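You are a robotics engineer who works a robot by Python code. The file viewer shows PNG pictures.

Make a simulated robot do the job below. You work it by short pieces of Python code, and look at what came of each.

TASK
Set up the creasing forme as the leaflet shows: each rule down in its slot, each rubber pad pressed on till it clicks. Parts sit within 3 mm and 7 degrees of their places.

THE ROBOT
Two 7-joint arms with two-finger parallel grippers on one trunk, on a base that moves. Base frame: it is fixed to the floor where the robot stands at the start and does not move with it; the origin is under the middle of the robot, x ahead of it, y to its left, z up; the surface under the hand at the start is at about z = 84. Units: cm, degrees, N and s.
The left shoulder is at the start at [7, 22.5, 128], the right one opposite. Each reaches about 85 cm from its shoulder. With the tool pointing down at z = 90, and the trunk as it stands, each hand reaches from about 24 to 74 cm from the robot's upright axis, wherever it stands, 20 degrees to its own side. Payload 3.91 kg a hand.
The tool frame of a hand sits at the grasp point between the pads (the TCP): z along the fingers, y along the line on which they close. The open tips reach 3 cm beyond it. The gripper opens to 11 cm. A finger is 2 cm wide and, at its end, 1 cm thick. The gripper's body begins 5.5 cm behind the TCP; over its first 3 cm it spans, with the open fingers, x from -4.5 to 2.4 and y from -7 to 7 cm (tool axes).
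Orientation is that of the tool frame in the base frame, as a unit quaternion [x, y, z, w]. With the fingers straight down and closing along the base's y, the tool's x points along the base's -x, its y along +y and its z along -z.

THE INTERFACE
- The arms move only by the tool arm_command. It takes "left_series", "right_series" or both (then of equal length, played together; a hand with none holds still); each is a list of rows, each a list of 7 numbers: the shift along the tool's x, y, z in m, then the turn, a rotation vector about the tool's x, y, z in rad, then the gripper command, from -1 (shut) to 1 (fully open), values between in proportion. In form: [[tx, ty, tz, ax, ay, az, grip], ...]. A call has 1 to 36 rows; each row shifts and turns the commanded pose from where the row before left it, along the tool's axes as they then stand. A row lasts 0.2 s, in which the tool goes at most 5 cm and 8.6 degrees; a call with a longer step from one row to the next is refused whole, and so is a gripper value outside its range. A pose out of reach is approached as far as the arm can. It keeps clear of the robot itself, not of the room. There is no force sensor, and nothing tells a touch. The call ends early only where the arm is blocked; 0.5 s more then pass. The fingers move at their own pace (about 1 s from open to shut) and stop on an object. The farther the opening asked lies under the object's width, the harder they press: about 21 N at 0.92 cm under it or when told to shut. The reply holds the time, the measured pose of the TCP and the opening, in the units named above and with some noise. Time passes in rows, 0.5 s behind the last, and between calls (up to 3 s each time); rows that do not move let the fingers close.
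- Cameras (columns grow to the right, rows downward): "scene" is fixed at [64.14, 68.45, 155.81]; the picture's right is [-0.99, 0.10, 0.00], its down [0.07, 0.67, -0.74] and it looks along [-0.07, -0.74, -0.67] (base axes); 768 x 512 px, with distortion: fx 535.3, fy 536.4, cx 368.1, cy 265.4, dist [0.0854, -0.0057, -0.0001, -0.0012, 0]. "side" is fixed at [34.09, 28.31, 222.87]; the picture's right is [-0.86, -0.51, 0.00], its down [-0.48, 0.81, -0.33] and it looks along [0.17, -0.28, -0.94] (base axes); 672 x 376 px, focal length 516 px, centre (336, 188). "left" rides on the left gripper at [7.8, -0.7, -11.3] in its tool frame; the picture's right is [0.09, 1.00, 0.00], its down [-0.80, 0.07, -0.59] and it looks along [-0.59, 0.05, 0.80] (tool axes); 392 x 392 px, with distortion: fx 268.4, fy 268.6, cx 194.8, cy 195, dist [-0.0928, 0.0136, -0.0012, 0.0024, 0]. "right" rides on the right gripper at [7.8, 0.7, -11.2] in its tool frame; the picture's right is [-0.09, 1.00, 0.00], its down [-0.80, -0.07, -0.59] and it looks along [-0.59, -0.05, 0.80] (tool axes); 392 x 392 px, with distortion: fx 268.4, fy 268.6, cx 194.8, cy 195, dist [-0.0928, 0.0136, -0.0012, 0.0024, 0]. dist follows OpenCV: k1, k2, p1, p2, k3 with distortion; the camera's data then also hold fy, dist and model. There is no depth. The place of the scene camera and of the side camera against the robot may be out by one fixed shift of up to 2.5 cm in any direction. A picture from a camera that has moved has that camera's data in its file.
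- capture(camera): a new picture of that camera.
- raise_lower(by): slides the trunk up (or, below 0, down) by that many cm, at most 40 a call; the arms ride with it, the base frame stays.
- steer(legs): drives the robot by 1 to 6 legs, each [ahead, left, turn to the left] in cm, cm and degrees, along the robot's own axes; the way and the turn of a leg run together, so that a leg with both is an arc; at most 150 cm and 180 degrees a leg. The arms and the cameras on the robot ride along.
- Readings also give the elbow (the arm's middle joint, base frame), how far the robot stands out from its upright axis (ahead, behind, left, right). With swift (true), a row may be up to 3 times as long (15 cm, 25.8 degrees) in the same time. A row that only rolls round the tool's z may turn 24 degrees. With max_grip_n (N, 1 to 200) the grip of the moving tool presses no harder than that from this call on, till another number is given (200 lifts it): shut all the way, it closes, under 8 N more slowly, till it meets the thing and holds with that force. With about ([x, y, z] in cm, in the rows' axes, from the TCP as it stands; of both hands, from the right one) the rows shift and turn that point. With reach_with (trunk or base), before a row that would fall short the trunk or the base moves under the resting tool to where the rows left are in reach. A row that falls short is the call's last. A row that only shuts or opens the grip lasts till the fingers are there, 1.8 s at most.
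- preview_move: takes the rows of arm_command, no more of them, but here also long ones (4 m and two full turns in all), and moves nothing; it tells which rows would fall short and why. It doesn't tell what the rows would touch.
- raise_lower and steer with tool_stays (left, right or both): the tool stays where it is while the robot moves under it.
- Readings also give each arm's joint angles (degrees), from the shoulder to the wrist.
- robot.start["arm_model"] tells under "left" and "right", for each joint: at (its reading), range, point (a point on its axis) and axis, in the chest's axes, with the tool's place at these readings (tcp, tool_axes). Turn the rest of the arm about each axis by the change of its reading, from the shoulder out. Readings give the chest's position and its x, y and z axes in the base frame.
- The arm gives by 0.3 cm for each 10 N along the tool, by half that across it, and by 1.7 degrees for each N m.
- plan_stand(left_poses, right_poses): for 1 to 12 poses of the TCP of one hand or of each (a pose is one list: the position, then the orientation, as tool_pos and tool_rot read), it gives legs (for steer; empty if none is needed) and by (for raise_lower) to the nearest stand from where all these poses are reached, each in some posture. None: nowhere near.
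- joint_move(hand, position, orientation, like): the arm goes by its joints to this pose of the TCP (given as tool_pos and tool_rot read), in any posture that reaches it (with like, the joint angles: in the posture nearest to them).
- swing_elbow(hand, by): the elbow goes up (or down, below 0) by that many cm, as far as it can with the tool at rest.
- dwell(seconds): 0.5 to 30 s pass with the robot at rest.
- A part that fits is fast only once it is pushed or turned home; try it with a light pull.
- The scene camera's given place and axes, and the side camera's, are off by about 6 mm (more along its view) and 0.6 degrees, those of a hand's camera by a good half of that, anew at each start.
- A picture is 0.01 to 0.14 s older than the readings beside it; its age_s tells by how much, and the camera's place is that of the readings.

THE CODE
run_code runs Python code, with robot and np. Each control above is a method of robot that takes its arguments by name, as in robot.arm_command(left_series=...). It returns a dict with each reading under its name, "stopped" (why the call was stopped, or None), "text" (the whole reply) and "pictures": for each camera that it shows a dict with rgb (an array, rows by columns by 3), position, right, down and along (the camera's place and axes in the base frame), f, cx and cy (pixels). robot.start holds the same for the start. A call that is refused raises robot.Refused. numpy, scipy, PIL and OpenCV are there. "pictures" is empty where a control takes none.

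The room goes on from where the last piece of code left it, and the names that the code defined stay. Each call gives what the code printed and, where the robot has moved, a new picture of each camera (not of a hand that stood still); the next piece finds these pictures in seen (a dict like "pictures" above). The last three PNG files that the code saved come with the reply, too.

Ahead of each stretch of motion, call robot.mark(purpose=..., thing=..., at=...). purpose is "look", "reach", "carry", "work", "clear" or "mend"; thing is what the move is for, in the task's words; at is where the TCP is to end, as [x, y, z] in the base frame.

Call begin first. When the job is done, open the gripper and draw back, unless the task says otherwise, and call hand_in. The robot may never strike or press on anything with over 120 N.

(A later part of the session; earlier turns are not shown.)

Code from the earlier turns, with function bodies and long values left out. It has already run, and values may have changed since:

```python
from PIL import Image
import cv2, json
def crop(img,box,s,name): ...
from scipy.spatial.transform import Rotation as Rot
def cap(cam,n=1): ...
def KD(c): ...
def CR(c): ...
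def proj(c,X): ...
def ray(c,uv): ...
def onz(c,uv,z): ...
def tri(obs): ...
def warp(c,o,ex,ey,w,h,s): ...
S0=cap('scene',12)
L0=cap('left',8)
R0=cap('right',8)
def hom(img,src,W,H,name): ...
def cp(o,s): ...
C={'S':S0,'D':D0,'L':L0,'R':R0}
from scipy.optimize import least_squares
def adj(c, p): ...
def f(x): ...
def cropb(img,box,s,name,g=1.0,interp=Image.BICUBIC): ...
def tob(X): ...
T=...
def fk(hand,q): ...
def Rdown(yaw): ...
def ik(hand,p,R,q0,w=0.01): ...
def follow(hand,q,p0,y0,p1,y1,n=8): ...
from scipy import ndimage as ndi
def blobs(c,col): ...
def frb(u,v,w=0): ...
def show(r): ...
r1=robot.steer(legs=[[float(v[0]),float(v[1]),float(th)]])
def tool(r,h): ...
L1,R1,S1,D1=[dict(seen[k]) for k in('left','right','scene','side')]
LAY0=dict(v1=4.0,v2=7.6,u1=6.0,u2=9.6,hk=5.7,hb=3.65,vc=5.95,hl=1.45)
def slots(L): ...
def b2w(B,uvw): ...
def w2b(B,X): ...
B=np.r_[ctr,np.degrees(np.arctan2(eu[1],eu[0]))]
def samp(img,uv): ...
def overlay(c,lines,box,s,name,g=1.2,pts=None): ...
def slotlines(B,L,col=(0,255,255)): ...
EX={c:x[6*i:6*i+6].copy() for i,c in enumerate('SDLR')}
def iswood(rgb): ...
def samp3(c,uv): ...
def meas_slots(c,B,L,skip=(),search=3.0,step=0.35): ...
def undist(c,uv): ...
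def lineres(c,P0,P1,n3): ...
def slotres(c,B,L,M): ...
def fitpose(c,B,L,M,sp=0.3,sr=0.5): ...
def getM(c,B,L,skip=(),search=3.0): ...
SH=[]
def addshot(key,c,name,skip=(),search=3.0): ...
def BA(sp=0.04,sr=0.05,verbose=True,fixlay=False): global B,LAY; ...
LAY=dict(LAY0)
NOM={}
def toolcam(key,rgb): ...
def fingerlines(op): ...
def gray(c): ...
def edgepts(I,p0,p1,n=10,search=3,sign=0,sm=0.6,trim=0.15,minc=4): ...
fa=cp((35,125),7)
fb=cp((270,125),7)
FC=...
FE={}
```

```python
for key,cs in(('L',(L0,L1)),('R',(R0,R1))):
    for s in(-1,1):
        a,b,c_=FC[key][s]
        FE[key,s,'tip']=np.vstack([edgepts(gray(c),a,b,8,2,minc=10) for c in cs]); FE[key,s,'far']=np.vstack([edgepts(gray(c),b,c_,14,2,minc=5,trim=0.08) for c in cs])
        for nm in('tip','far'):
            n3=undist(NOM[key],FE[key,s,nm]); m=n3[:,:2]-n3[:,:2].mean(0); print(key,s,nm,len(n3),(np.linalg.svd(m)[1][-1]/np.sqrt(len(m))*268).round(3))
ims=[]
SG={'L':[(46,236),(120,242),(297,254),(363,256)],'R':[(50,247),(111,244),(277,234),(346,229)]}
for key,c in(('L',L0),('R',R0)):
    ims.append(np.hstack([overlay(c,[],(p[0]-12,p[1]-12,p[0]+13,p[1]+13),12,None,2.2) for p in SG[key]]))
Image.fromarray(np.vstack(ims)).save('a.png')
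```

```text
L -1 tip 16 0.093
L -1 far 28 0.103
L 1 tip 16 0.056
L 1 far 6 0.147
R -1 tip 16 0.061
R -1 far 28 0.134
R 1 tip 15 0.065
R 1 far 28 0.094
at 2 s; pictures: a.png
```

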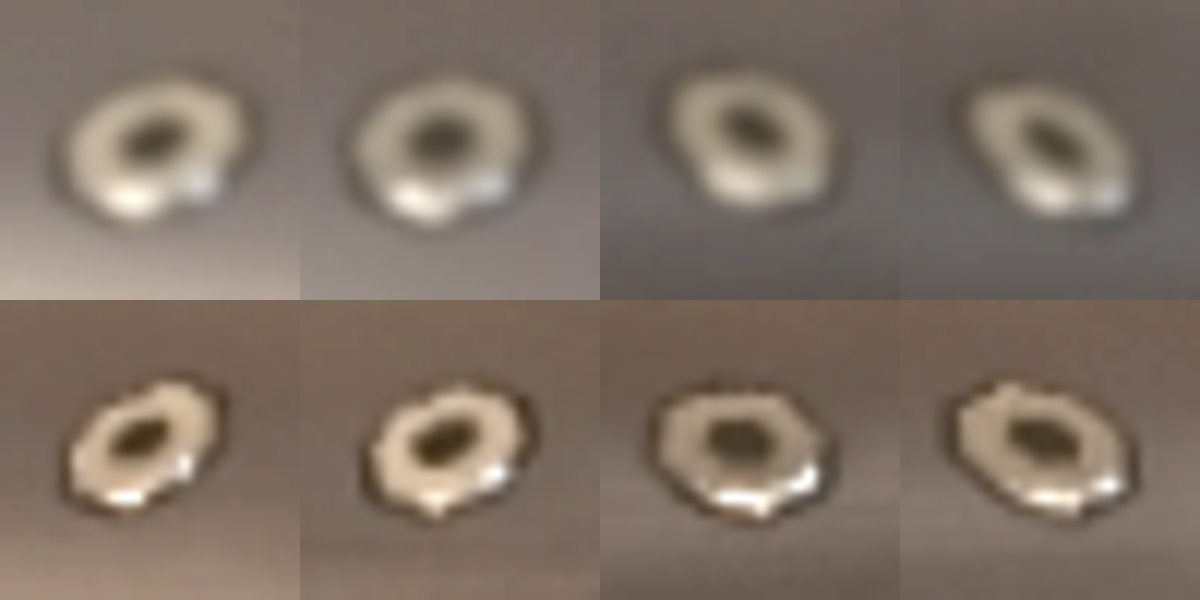

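```python
SP={'L':[(154,143),(141,141),(153,131),(155,143)],'R':[(143,138),(146,140),(141,140),(143,138)]}
SUV={k:np.array([np.array(g)-12+np.array(p)/12-0.5 for g,p in zip(SG[k],SP[k])]) for k in 'LR'}
FN={k:undist(NOM[k[0]],v) for k,v in FE.items()}
G=np.array([2.4,-6.3,2.4,4.6,0.92,3.0]) # screw x,z,y1,y2, pad half width, tip z
def gripres(E,G):
    r=[]
    for k in 'LR':
        c=adj(NOM[k],E[k]); X=np.array([[G[0],y,G[1]] for y in(-G[3],-G[2],G[2],G[3])])
        r.append((proj(c,X)-SUV[k]).ravel()/0.25)
        for s in(-1,1):
            y=s*5.5; a=np.array([G[4],y,G[5]]); b=np.array([-G[4],y,G[5]]); d=np.array([-G[4],y,-2])
            for nm,(p,q) in(('tip',(a,b)),('far',(b,d))):
                n3=FN[k,s,nm]; r.append(lineres(c,p,q,n3)/0.25*np.sqrt(3/len(n3)))
            r.append((proj(c,a)[0]-FC[k][s][0])/0.8)
    r.append([(G[0]-2.4)/0.3,(G[4]-0.93)/0.1,(G[5]-3)/0.05])
    return np.concatenate(r)
def BA(sp=0.04,sr=0.05,verbose=True):
    global B,G
    hs=[s for s in SH if s['key'] in 'LR']
    def un(x): return x[:4],x[4:10],{k:x[10+6*i:16+6*i] for i,k in enumerate('SDLR')},x[34:].reshape(-1,6)
    def f(x):
        Bx,Gx,E,N=un(x); r=[gripres(E,Gx)]; j=0
        for s in SH:
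            e=E[s['key']]
            if s['key'] in 'LR': e=e+N[j]; j+=1
            r.append(slotres(adj(s['c'],e),Bx,LAY,s['M'])/0.12)
        for k in 'SDLR': r+= [E[k][:3]/(1.5 if k in 'SD' else 0.22),E[k][3:]/(0.5 if k in 'SD' else 0.25)]
        r+=[N[:,:3].ravel()/sp,N[:,3:].ravel()/sr]
        return np.concatenate(r)
    x0=np.r_[B,G,np.concatenate([EX[k] for k in 'SDLR']),np.concatenate([s.get('N',np.zeros(6)) for s in hs])]
    so=least_squares(f,x0,loss='soft_l1',f_scale=2); B,G,E,N=un(so.x); EX.update(E)
    sd=np.sqrt(np.diag(np.linalg.inv(so.jac.T@so.jac)))
    for s,n in zip(hs,N): s['N']=n
    if verbose:
        print('cost',round(so.cost,1),len(so.fun),'B',B.round(3),sd[:4].round(3),'G',G.round(3),'gripcost',(gripres(EX,G)**2).sum().round(1))
        for i,k in enumerate('SDLR'): print(k,EX[k].round(3),sd[10+6*i:16+6*i].round(2))
        for s in hs: print(s['name'],s['N'].round(3), np.std(slotres(adj(s['c'],EX[s['key']]+s['N']),B,LAY,s['M'])).round(3))
np.set_printoptions(suppress=True,linewidth=160)
BA()
for k in 'LR': 
    c=adj(NOM[k],EX[k]); print(k,c['position'],(proj(c,[[G[0],y,G[1]] for y in(-G[3],-G[2],G[2],G[3])])-SUV[k]).round(2).tolist())
```

```text
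cost 85.1 1318 B [58.873 -7.677 86.696 71.358] [0.039 0.03  0.064 0.05 ] G [ 2.363 -6.282  2.462  4.485  0.946  3.022] gripcost 14.0
S [-1.768 -0.79  -0.532 -0.607 -0.155  0.248] [0.22 0.13 0.1  0.07 0.12 0.06]
D [-1.3   -1.514 -0.121  0.646  0.057  0.053] [0.54 0.8  0.14 0.32 0.21 0.09]
L [-0.132  0.017 -0.042  0.152 -0.172 -0.142] [0.02 0.04 0.04 0.07 0.05 0.04]
R [-0.131  0.099 -0.607 -0.465 -0.224  0.016] [0.01 0.04 0.04 0.06 0.04 0.04]
L0 [ 0.034 -0.032  0.015  0.031  0.025  0.052] 0.035
R0 [ 0.016  0.008  0.05  -0.006 -0.003 -0.01 ] 0.036
L1 [ 0.004  0.036  0.009 -0.032 -0.003 -0.039] 0.047
R1 [-0.076  0.003 -0.074 -0.002 -0.025 -0.022] 0.044
L [  7.76953952  -0.86202713 -11.29443641] [[-0.13, -0.09], [0.08, 0.03], [0.07, 0.07], [-0.08, 0.06]]
R [  8.0609924    0.62439292 -11.7975016 ] [[-0.06, -0.06], [0.07, -0.05], [0.08, -0.01], [-0.12, 0.03]]
at 2 s; pictures: none, as the robot has not moved
```

```python
from scipy.interpolate import PchipInterpolator
from scipy.spatial.transform import Slerp
CA={k:adj(C[k],EX[k]) for k in 'SD'}
for s in SH:
    if s['name'] in('L0','R0'): CA[s['key']]=adj(s['c'],EX[s['key']]+s['N'])
for k,v in T.items():
    X,res=tri([(CA[c],uv) for c,uv in v.items()]); print(k,w2b(B,X).round(2),res)
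def camtool(key,c):
    # tool pose from a (corrected) camera
    n=adj(NOM[key],EX[key]); R=CR(c).T@CR(n); return c['position']-R@n['position'],R
def toolof(key,c):
    R=CR(c).T@CR(NOM[key]); return c['position']-R@NOM[key]['position'],R
CMD={}
for h,key,c in(('left','L',L1),('right','R',R1)):
    p,R=tool(r1,h); p2,R2=toolof(key,c); CMD[h]=[(p+p2)/2,R2,1.0]; print(p,p2.round(2),np.degrees(Rot.from_matrix(R.T@R2).as_rotvec()).round(2))
def gcmd(op): return float(np.clip(op/5.5-1,-1,1))
def Rb(y): return Rdown(B[3]-90+y)
def rows_from(hand,poses,commit=True):
    p,R,g=CMD[hand]; rows=[]
    for p2,R2,g2 in poses:
        rows.append([float(a) for a in np.r_[R.T@(p2-p)/100,Rot.from_matrix(R.T@R2).as_rotvec(),g2]]); p,R,g=p2,R2,g2
    if commit: CMD[hand]=[p,R,g]
    return rows
def path(start,wps,vmax=4.2,wmax=8.0,acc=0.4,endslow=0.0):
    # start, wps: (pos,R,grip); smooth path through them, as a list of row poses
    W=[start]+list(wps); Pp=np.array([w[0] for w in W]); Rs=Rot.from_matrix(np.array([w[1] for w in W]))
    rv=[np.zeros(3)]
    for i in range(1,len(W)): rv.append(rv[-1]+(Rs[i]*Rs[i-1].inv()).as_rotvec())
    rv=np.array(rv)
    seg=np.maximum(np.linalg.norm(np.diff(Pp,axis=0),axis=1)/vmax,np.degrees(np.linalg.norm(np.diff(rv,axis=0),axis=1))/wmax); seg=np.maximum(seg,1e-3)
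    S=np.r_[0,np.cumsum(seg)]; fp=PchipInterpolator(S,Pp); sl=Slerp(S,Rs)
    ss=np.linspace(0,S[-1],400); pp=fp(ss); rr=sl(ss)
    d=np.maximum(np.linalg.norm(np.diff(pp,axis=0),axis=1)/vmax,np.degrees((rr[1:]*rr[:-1].inv()).magnitude())/wmax)+1e-9; A=np.r_[0,np.cumsum(d)]
    for n in range(1,60):
        v=np.minimum(np.minimum(acc*np.arange(1,n+1),acc*np.arange(n,0,-1)*(1-endslow)),1)
        if v.sum()>=A[-1]: break
    sq=np.clip(np.interp(np.cumsum(v)/v.sum()*A[-1],A,ss),0,S[-1]); sq[-1]=S[-1]
    gs=[w[2] for w in W]
    return [(fp(s),sl(s).as_matrix(),gs[min(len(W)-1,max(1,np.searchsorted(S,s-1e-9)))]) for s in sq]
def line(start,p,R,g,n):
    sl=Slerp([0,1],Rot.from_matrix(np.array([start[1],R])))
    return [(start[0]+(p-start[0])*t,sl(t).as_matrix(),g) for t in np.arange(1,n+1)/n]
LOG=[]
def eul(R,y=None):
    # tilt about board u, v and yaw against the board (deg)
    e=b2w(np.r_[0,0,0,B[3]],np.eye(3)); z=e@R[:,2]; x_=R[:,0]
    yaw=(np.degrees(np.arctan2(-x_[1],-x_[0]))-(B[3]-90)+180)%360-180
    return np.array([np.degrees(z[0]),np.degrees(z[1]),yaw])
def go(hand,poses,**kw):
    old=list(CMD[hand]); rows=rows_from(hand,poses)
    try: r=robot.arm_command(**{hand+'_series':rows},**kw)
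    except Exception: CMD[hand]=old; raise
    after(hand,r,len(rows)); return r
LAST={}
def after(hand,r,n=0):
    key=hand[0].upper(); p,R=tool(r,hand); cp_,cR,_=CMD[hand]
    c=dict(r['pictures'][hand]) if hand in r.get('pictures',{}) else cap(hand)
    p2,R2=toolof(key,c); LAST[hand]=dict(r=r,c=c,cmd=list(CMD[hand])); LOG.append((hand,LAST[hand]))
    print(f"{hand} t={r['time_s']} rows={n} stopped={r['stopped']} open={r[hand+'_opening']} q={r[hand+'_joint angles']} chest z={r['chest position'][2]}")
    print('  cmd',w2b(B,cp_).round(3),eul(cR).round(2),' read',w2b(B,p).round(3),eul(R).round(2),' camrd',w2b(B,p2).round(3),eul(R2).round(2))
    ex=[l for l in r['text'].split('\n') if not any(l.startswith(k) for k in r)]
    if ex: print('  TEXT',ex)
tgt=(b2w(B,[29.8,8.7,0.88+2.5+3])[0],Rb(-90),gcmd(1.8))
ps=path(CMD['left'],[tgt]); print(len(ps))
print(robot.preview_move(left_series=rows_from('left',ps,False))['text'])
```

```text
blk4 topR [24.43  8.44  0.91] [array([0.2, 0.3]), array([-0.2,  0.3])]
blk3 topR [24.46  3.91  0.9 ] [array([0.3, 0.3]), array([-0.3,  0.3])]
blk2 topR [24.47 -0.57  0.88] [array([0.4, 0.3]), array([-0.3,  0.4])]
blk1 topR [24.42 -5.06  0.87] [array([0.3, 0.2]), array([-0.2,  0.3])]
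blk4 botL [35.48  8.61 -1.63] [array([-0.2, -0.2]), array([ 0.1, -0.2])]
blk3 botL [35.51  4.02 -1.58] [array([-0.1, -0.1]), array([ 0.1, -0.1])]
blk2 botL [35.56 -0.47 -1.54] [array([-0.2, -0.2]), array([ 0.1, -0.2])]
blk1 botL [35.61 -5.07 -1.45] [array([0.1, 0.1]), array([-0.1,  0.1])]
br4 topR [-25.1    8.5    0.92] [array([0.4, 0.4]), array([-0.3,  0.6])]
br3 topR [-25.13   3.96   0.86] [array([0.3, 0.3]), array([-0.2,  0.5])]
br2 topR [-25.07  -0.49   0.87] [array([0.3, 0.2]), array([-0.1,  0.4])]
br4 botL [-17.97   8.52  -1.44] [array([0.2, 0.2]), array([-0.1,  0.3])]
br3 botL [-17.97   4.    -1.49] [array([0.2, 0.1]), array([-0.1,  0.2])]
br2 botL [-17.94  -0.53  -1.47] [array([0.2, 0.1]), array([-0.1,  0.2])]
bl1 topR [-22.87  14.98   0.91] [array([0.1, 0.1]), array([-0.1,  0.2])]
bl2 topR [-28.8   14.99   0.98] [array([0.2, 0.3]), array([-0.2,  0.4])]
red1 top [-13.76  12.26  -0.33] [array([0.1, 0.1]), array([-0. ,  0.1])]
grn top [35.9  -7.71 -0.28] [array([0.1, 0.1]), array([-0.1,  0.1])]
[ 69.64   8.22 114.82] [ 69.66   8.18 114.83] [-0.   -0.02  0.05]
[ 45.2  -24.81 119.63] [ 45.26 -24.62 119.56] [-0.03 -0.09  0.07]
13
every row is in reach
at 2 s; pictures: scene, side
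```

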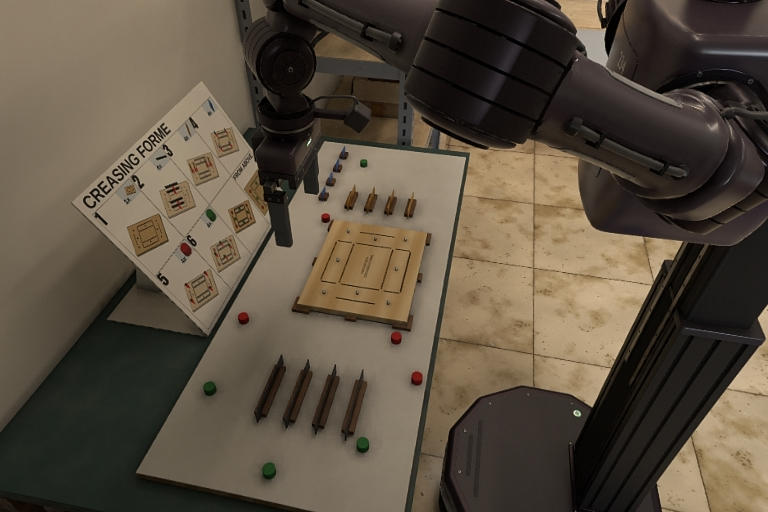

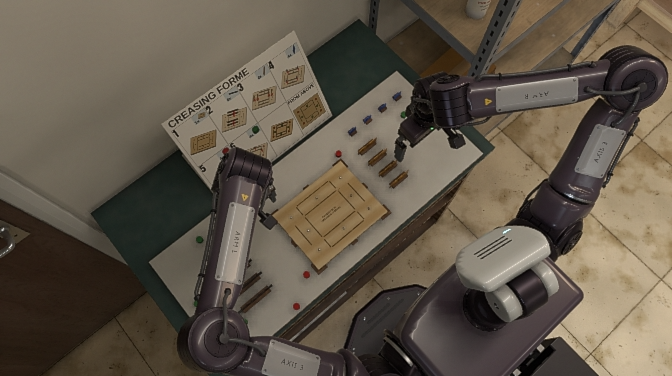

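```python
def W(u,v,w): return b2w(B,[u,v,w])[0]
def mark(p,t,u,v,w): robot.mark(purpose=p,thing=t,at=[round(float(a),2) for a in W(u,v,w)])
mark('reach','black rule',30,8.5,3.18)
r=go('left',path(CMD['left'],[(W(30,8.5,0.88+2.0+3),Rb(-90),gcmd(1.8))]))
print(r['pictures'].keys())
def boxlines(B,u,v,ang,hl,t,z0,z1,col=(0,255,255)):
    d=np.array([np.cos(np.radians(ang)),np.sin(np.radians(ang))]); n=np.array([-d[1],d[0]]); m=np.array([u,v]); out=[]
    for s in(-1,1):
        out.append((b2w(B,[np.r_[m+s*n*t/2+d*a,z] for a,z in[(-hl,z0),(0,z0),(hl,z0),(hl,z1),(0,z1),(-hl,z1),(-hl,z0)]]),col))
    return out
c=adj(LAST['left']['c'],EX['L'])
overlay(c,sum([boxlines(B,30,v,0,5.55,0.2,-1.5,0.88) for v in(8.5,4,-0.5)],[])+slotlines(B,LAY),(0,0,392,250),3.6,'a.png')
```

```text
left t=5.7 rows=13 stopped=None open=1.8 q=[100.1, 40.3, -124.8, 78.3, -63.3, 12.9, 38.5] chest z=128.01
  cmd [30.    8.5   5.88] [  0.  -0. -90.]  read [30.03   8.346  5.894] [ -0.07   0.09 -90.16]  camrd [30.027  8.444  6.029] [ -0.09   0.24 -90.11]
dict_keys([])
at 6 s; pictures: scene, left, side, a.png
```

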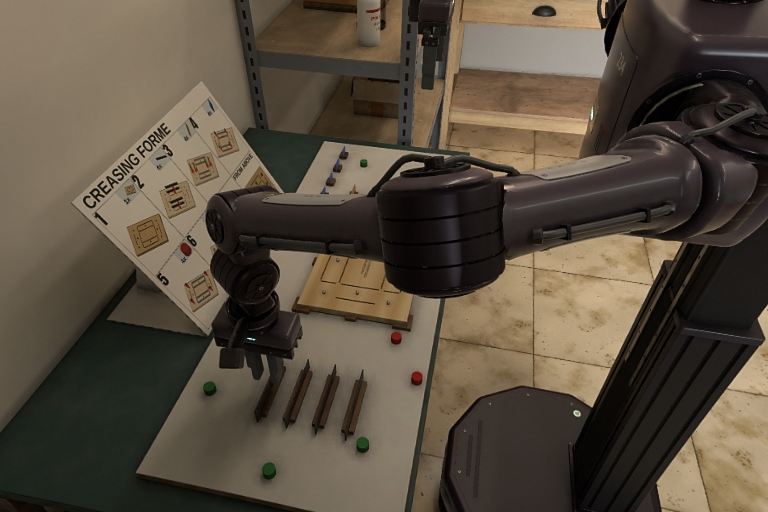

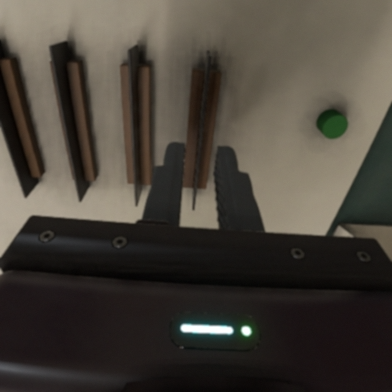

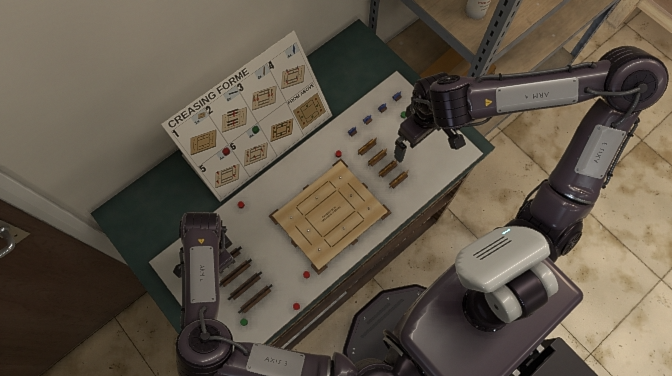

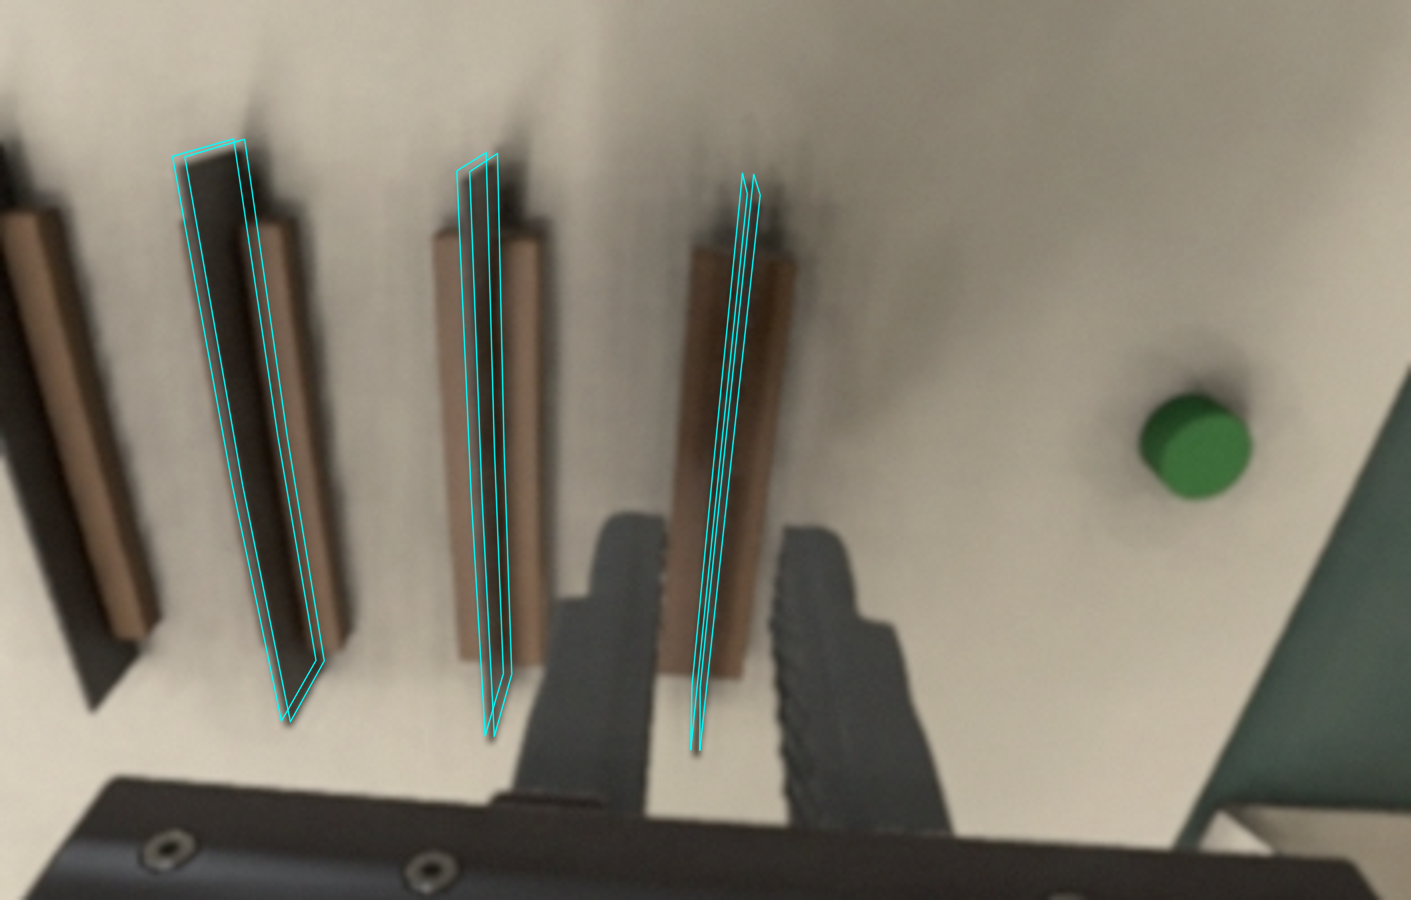

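```python
Lh1=cap('left',4)
c=adj(Lh1,EX['L'])
a=overlay(c,[],(110,35,235,95),11,None,1.8); b=overlay(c,[],(110,165,235,220),11,None,1.3)
Image.fromarray(np.vstack([a,b])).save('a.png')
a=overlay(c,[],(0,30,110,80),12,None,1.5); b=overlay(c,[],(0,160,110,210),12,None,1.3)
Image.fromarray(np.vstack([a,b])).save('b.png')
I=gray(c)
for y in(194,198,202,205): print(y,I[y,188:203].round(0))
print(Lh1['position'],LAST['left']['c']['position'])
```

```text
194 [109. 109. 109. 103.  86.  66.  51.  52.  74.  94. 102. 101. 102. 105. 109.]
198 [118. 118. 118. 111.  90.  60.  48.  75. 106. 119. 121. 119. 120. 121. 123.]
202 [121. 122. 126. 119.  91.  57.  56.  88. 116. 124. 123. 124. 125. 126. 125.]
205 [125. 126. 128. 118.  85.  54.  71. 107. 125. 127. 125. 125. 127. 128. 129.]
[ 78.24  25.7  103.96] [ 78.24  25.7  103.96]
at 6 s; pictures: a.png, b.png
```

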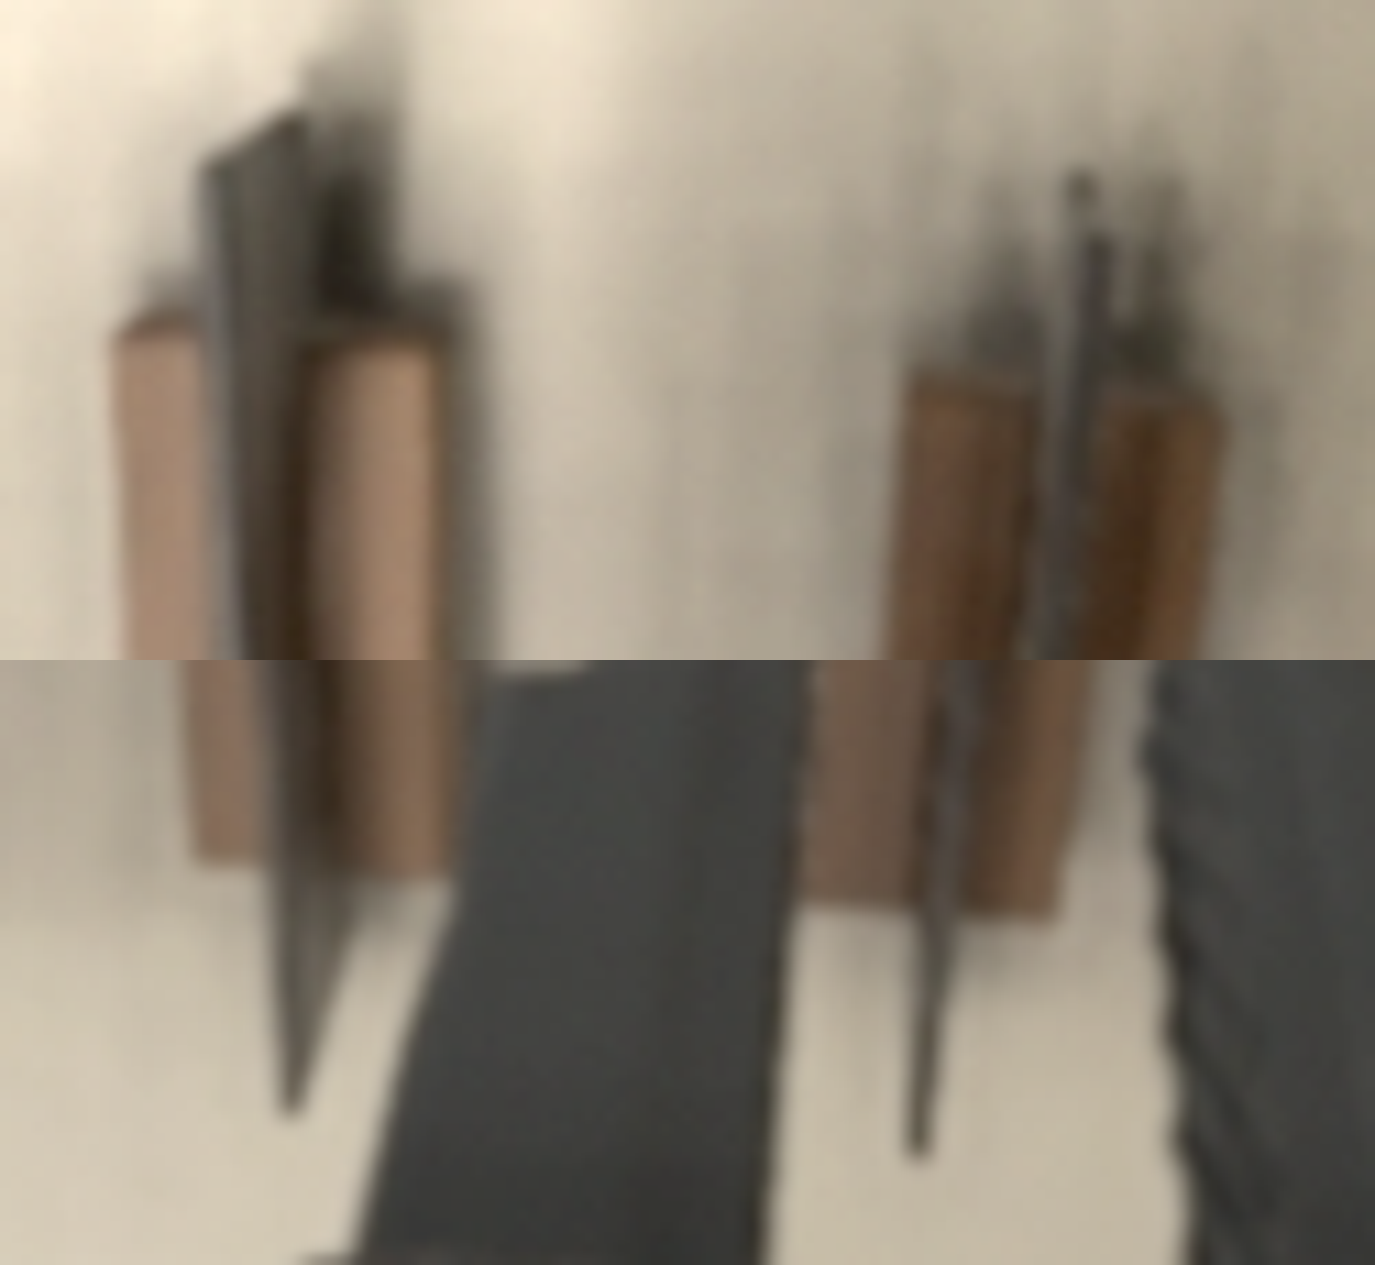

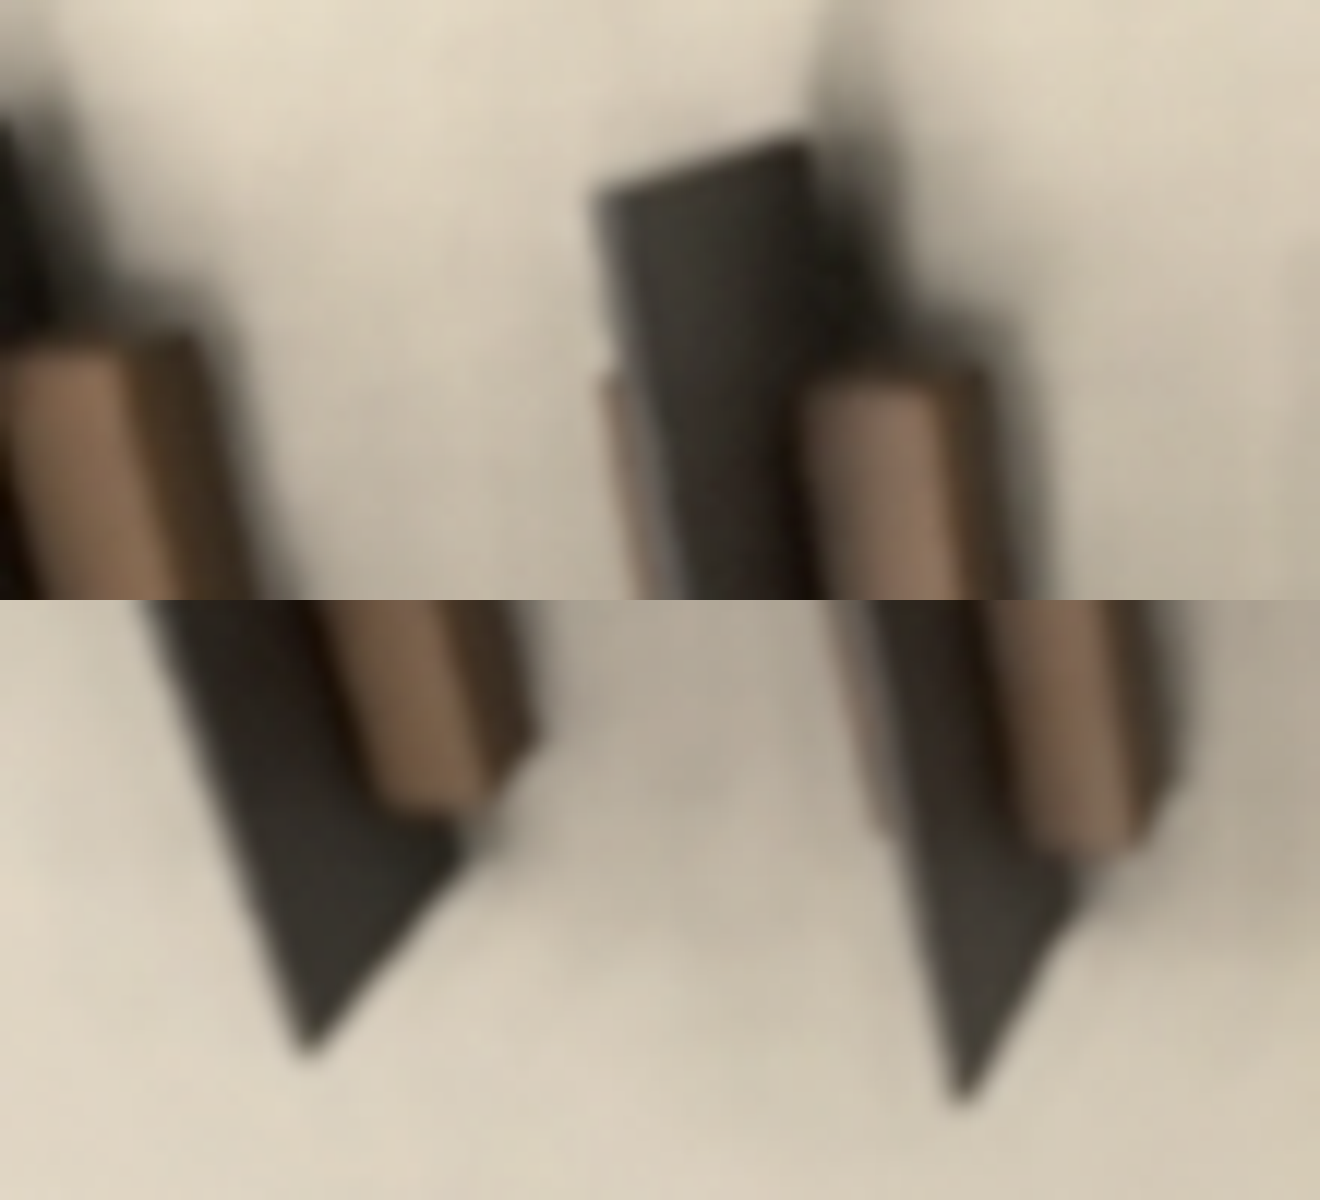

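```python
a1=cp((110,35),11);a2=cp((110,165),11);b1=cp((0,30),12);b2=cp((0,160),12)
ob=[(8.5,1,0,a1(1080,172)),(8.5,1,1,a1(1102,234)),(8.5,-1,1,a2(917,503)),(4.07,1,0,a1(300,108)),(4,1,1,a1(210,163)),(4,-1,1,a2(289,457)),(-.43,1,0,b1(803,128)),(-.5,1,1,b1(602,188)),(-.5,-1,1,b2(963,510)),(-5,-1,1,b2(308,462))]
def f(x):
    cc=adj(c,x[:6]); X=b2w(B,[[30+s*x[6],v,-1.5+t*x[7]] for v,s,t,_ in ob]); return np.r_[(proj(cc,X)-np.array([o[3] for o in ob])).ravel()/0.4,x[:3]/0.15,x[3:6]/0.15,(x[6]-5.55)/0.1,(x[7]-2.38)/0.1]
so=least_squares(f,np.r_[np.zeros(6),5.55,2.38]); print(so.x.round(3),(so.fun[:20]*0.4).round(1))
p,R=camtool('L',adj(c,so.x[:6])); print(w2b(B,p).round(3),eul(R).round(2))
p,R=camtool('L',c); print(w2b(B,p).round(3),eul(R).round(2))
```

```text
[-0.015 -0.218  0.047 -0.008 -0.013  0.002  5.587  2.259] [ 0.  -0.1 -0.4 -0.  -0.  -0.2  0.5 -0.1  0.  -0.   0.2  0.1  0.3  0.2 -0.1  0.  -0.2  0.1 -0.2  0. ]
[30.171  8.413  5.862] [ -0.1    0.23 -90.12]
[30.027  8.444  6.029] [ -0.09   0.24 -90.11]
at 6 s; pictures: none, as the robot has not moved
```

```python
def hold(pose,g,n=1): return [(pose[0],pose[1],g)]*n
ps=path(CMD['left'],[(W(29.9,8.57,3.15),Rb(-90),gcmd(1.8))],vmax=1.2)
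ps+=hold(ps[-1],gcmd(1.8))+hold(ps[-1],-1)
r=go('left',ps)
Lg1=cap('left',3); c=adj(Lg1,EX['L'])
overlay(c,[],(100,0,300,240),5,'a.png',1.6)
```

```text
left t=7.6 rows=6 stopped=None open=0.14 q=[96.4, 39.0, -124.9, 75.7, -60.7, 12.1, 38.2] chest z=128.01
  cmd [29.9   8.57  3.15] [ -0.   0. -90.]  read [29.78   8.324  3.224] [ -0.16   0.03 -90.16]  camrd [29.957  8.488  3.416] [ -0.15   0.15 -89.97]
at 8 s; pictures: scene, left, side, a.png
```

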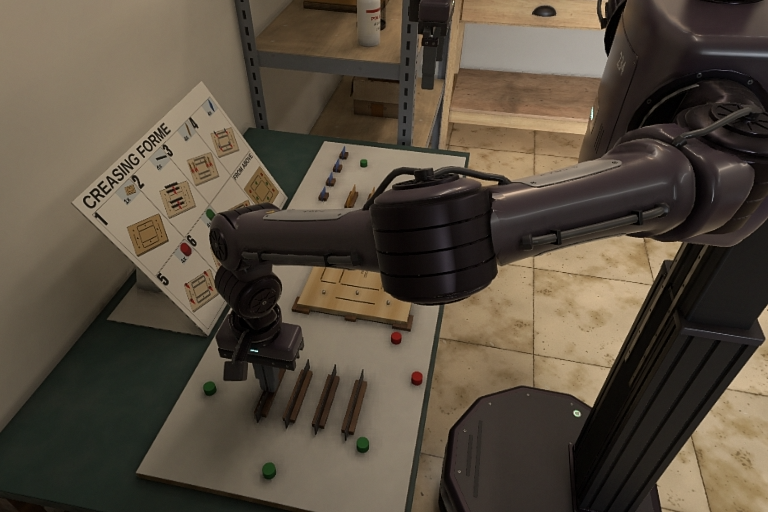

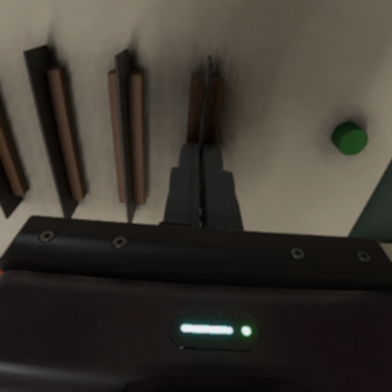

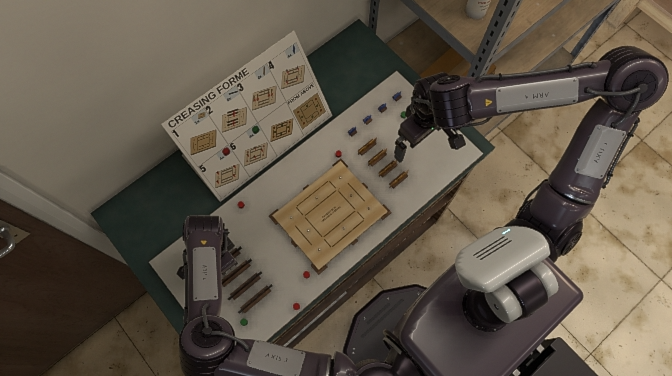

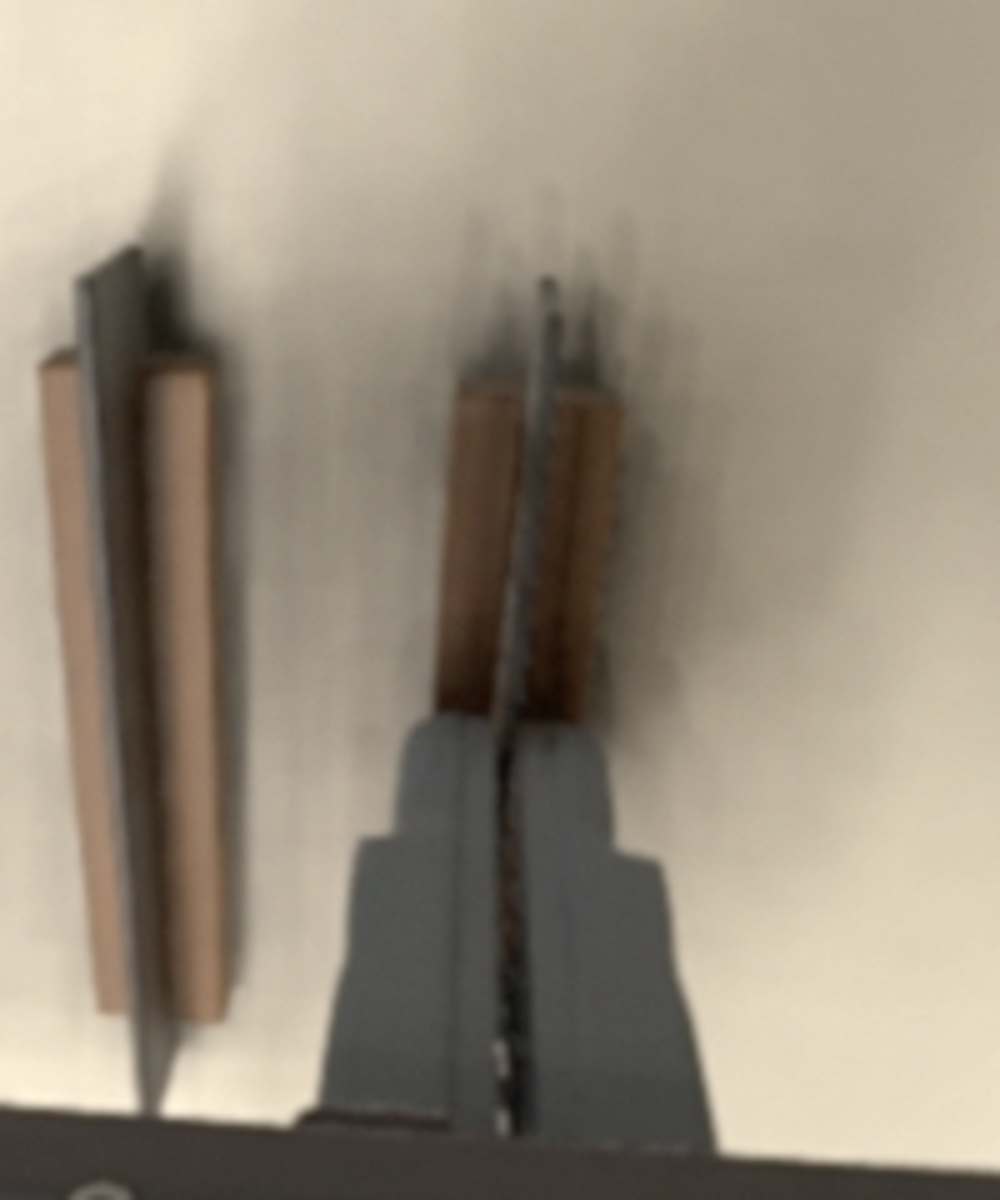

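```python
a=overlay(c,[],(0,35,140,85),10,None,1.5); b=overlay(c,[],(0,180,140,230),10,None,1.3)
Image.fromarray(np.vstack([a,b])).save('a.png')
overlay(c,[(np.array([camtool('L',c)[0]+camtool('L',c)[1]@np.array(q) for q in[(5.55,0,4.7),(5.55,0,2.35),(1,0,2.35)]]),(0,255,255))],(190,45,230,85),20,'b.png',1.8)
```

```text
at 8 s; pictures: a.png, b.png
```

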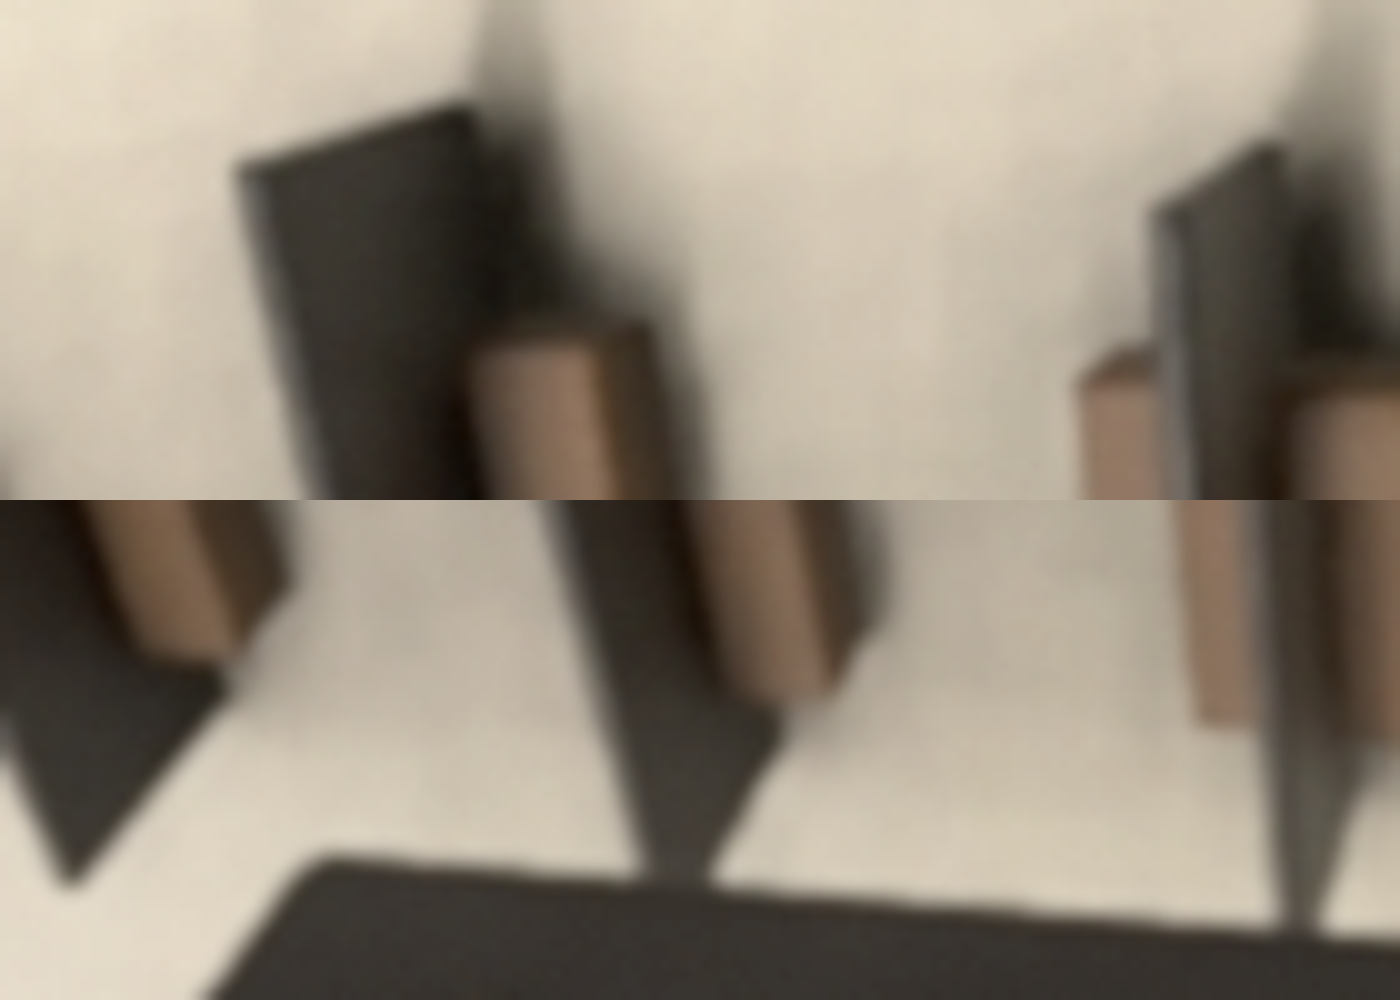

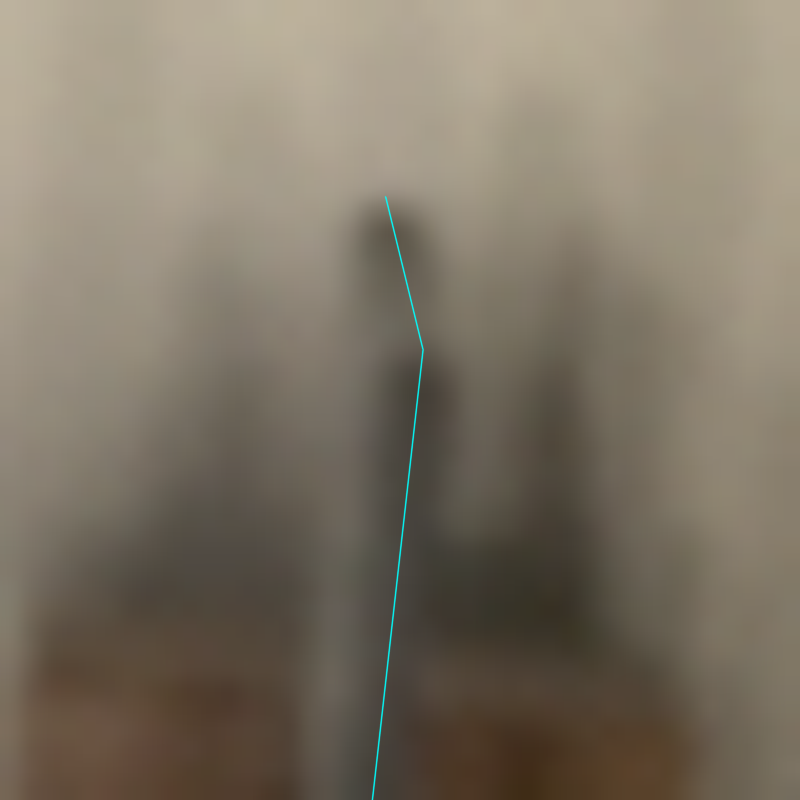

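```python
g1=cp((0,35),10);g2=cp((0,180),10);g3=cp((190,45),20)
ob2=[(8.5,1,0,g3(390,203)),(8.5,1,1,g3(420,358)),(4.07,1,0,g1(1283,140)),(4,1,1,g1(1168,205)),(-.43,1,0,g1(473,97)),(-.5,1,1,g1(248,163)),(-5,-1,1,g2(70,393)),(-4.93,-1,0,g2(232,190)),(-.43,-1,0,g2(790,235))]
ch=adj(Lh1,EX['L']); cg=adj(Lg1,EX['L'])
def f(x):
    r=[]
    for cc,o,e in((ch,ob,x[:6]),(cg,ob2,x[6:12])):
        X=b2w(B,[[30+s*x[12],v+(t*x[14+[8.5,4,-.5,-5].index(v)] if t else 0),-1.5+t*x[13]] for v,s,t,_ in o]); r+=[(proj(adj(cc,e),X)-np.array([q[3] for q in o])).ravel()/0.3,e[:3]/0.15,e[3:]/0.12]
    return np.r_[np.concatenate(r),(x[12]-5.55)/0.1,(x[13]-2.38)/0.1,x[14:]/0.02]
so=least_squares(f,np.r_[np.zeros(12),5.55,2.38,np.zeros(4)]); print(so.x.round(3),so.cost)
for cc,e in((ch,so.x[:6]),(cg,so.x[6:12])):
    p,R=camtool('L',adj(cc,e)); print(w2b(B,p).round(3),eul(R).round(2))
```

```text
[-0.011 -0.199  0.046 -0.02  -0.029  0.005 -0.    -0.174  0.032 -0.038 -0.043  0.13   5.571  2.315  0.002  0.009  0.016  0.019] 14.14787967590924
[30.154  8.414  5.877] [ -0.11   0.22 -90.13]
[30.069  8.468  3.293] [ -0.18   0.2  -90.1 ]
at 8 s; pictures: none, as the robot has not moved
```

```python
mark('carry','black rule',0,7.6,3.3)
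R_=Rb(-90)
ps=path(CMD['left'],[(W(29.9,8.55,5.2),R_,-1),(W(25,8.4,7.6),R_,-1),(W(4,7.7,7.2),R_,-1),(W(0,7.6,5.25),R_,-1)],vmax=3.6,acc=0.3)
r=go('left',ps+hold(ps[-1],-1))
def locate(hand,skip=(),n=3,search=3.0,sp=0.3,sr=0.08,c0=None):
    key=hand[0].upper(); c0=c0 or cap(hand,n); c=adj(c0,EX[key]); M,m,c2=getM(c,B,LAY,skip,search)
    e=fitpose(c,B,LAY,M,sp,sr); c2=adj(c,e); ef=fitpose(c,B,LAY,M,2,2)
    p,R=camtool(key,c2); pf,Rf=camtool(key,adj(c,ef))
    print('  vis',w2b(B,p).round(3),eul(R).round(2),'free',w2b(B,pf).round(3),eul(Rf).round(2),'e',e.round(2),'res',np.std(slotres(c2,B,LAY,M)).round(3),{k:len(v) for k,v in M.items()})
    LAST[hand].update(c0=c0,c2=c2,M=M,m=m,vis=(p,R),visf=(pf,Rf),cf=adj(c,ef)); return c2
c2=locate('left',skip=('kF2',))
overlay(c2,slotlines(B,LAY),(0,0,392,250),3.6,'a.png',1.3,pts=np.vstack([v[:,:2] for v in LAST['left']['m'].values()]))
overlay(c2,[],(170,20,250,160),9,'b.png',1.4)
```

```text
left t=11.0 rows=13 stopped=None open=0.13 q=[91.6, 1.0, -113.9, 62.7, -68.9, 11.9, 63.5] chest z=127.89
  cmd [-0.    7.6   5.25] [  0.   0. -90.]  read [-0.239  7.529  5.224] [ -0.16   0.03 -90.  ]  camrd [0.018 7.546 5.231] [ -0.12   0.11 -90.1 ]
  vis [-0.055  7.556  5.232] [ -0.14   0.01 -90.09] free [-0.055  7.56   5.217] [ -0.16  -0.06 -90.1 ] e [ 0.02  0.06  0.04 -0.02 -0.09 -0.06] res 0.056 {'kF1': 31, 'kN1': 30, 'bL1': 19, 'bR1': 19, 'lFL': 7, 'lNR': 7}
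at 11 s; pictures: scene, left, side, a.png, b.png
```

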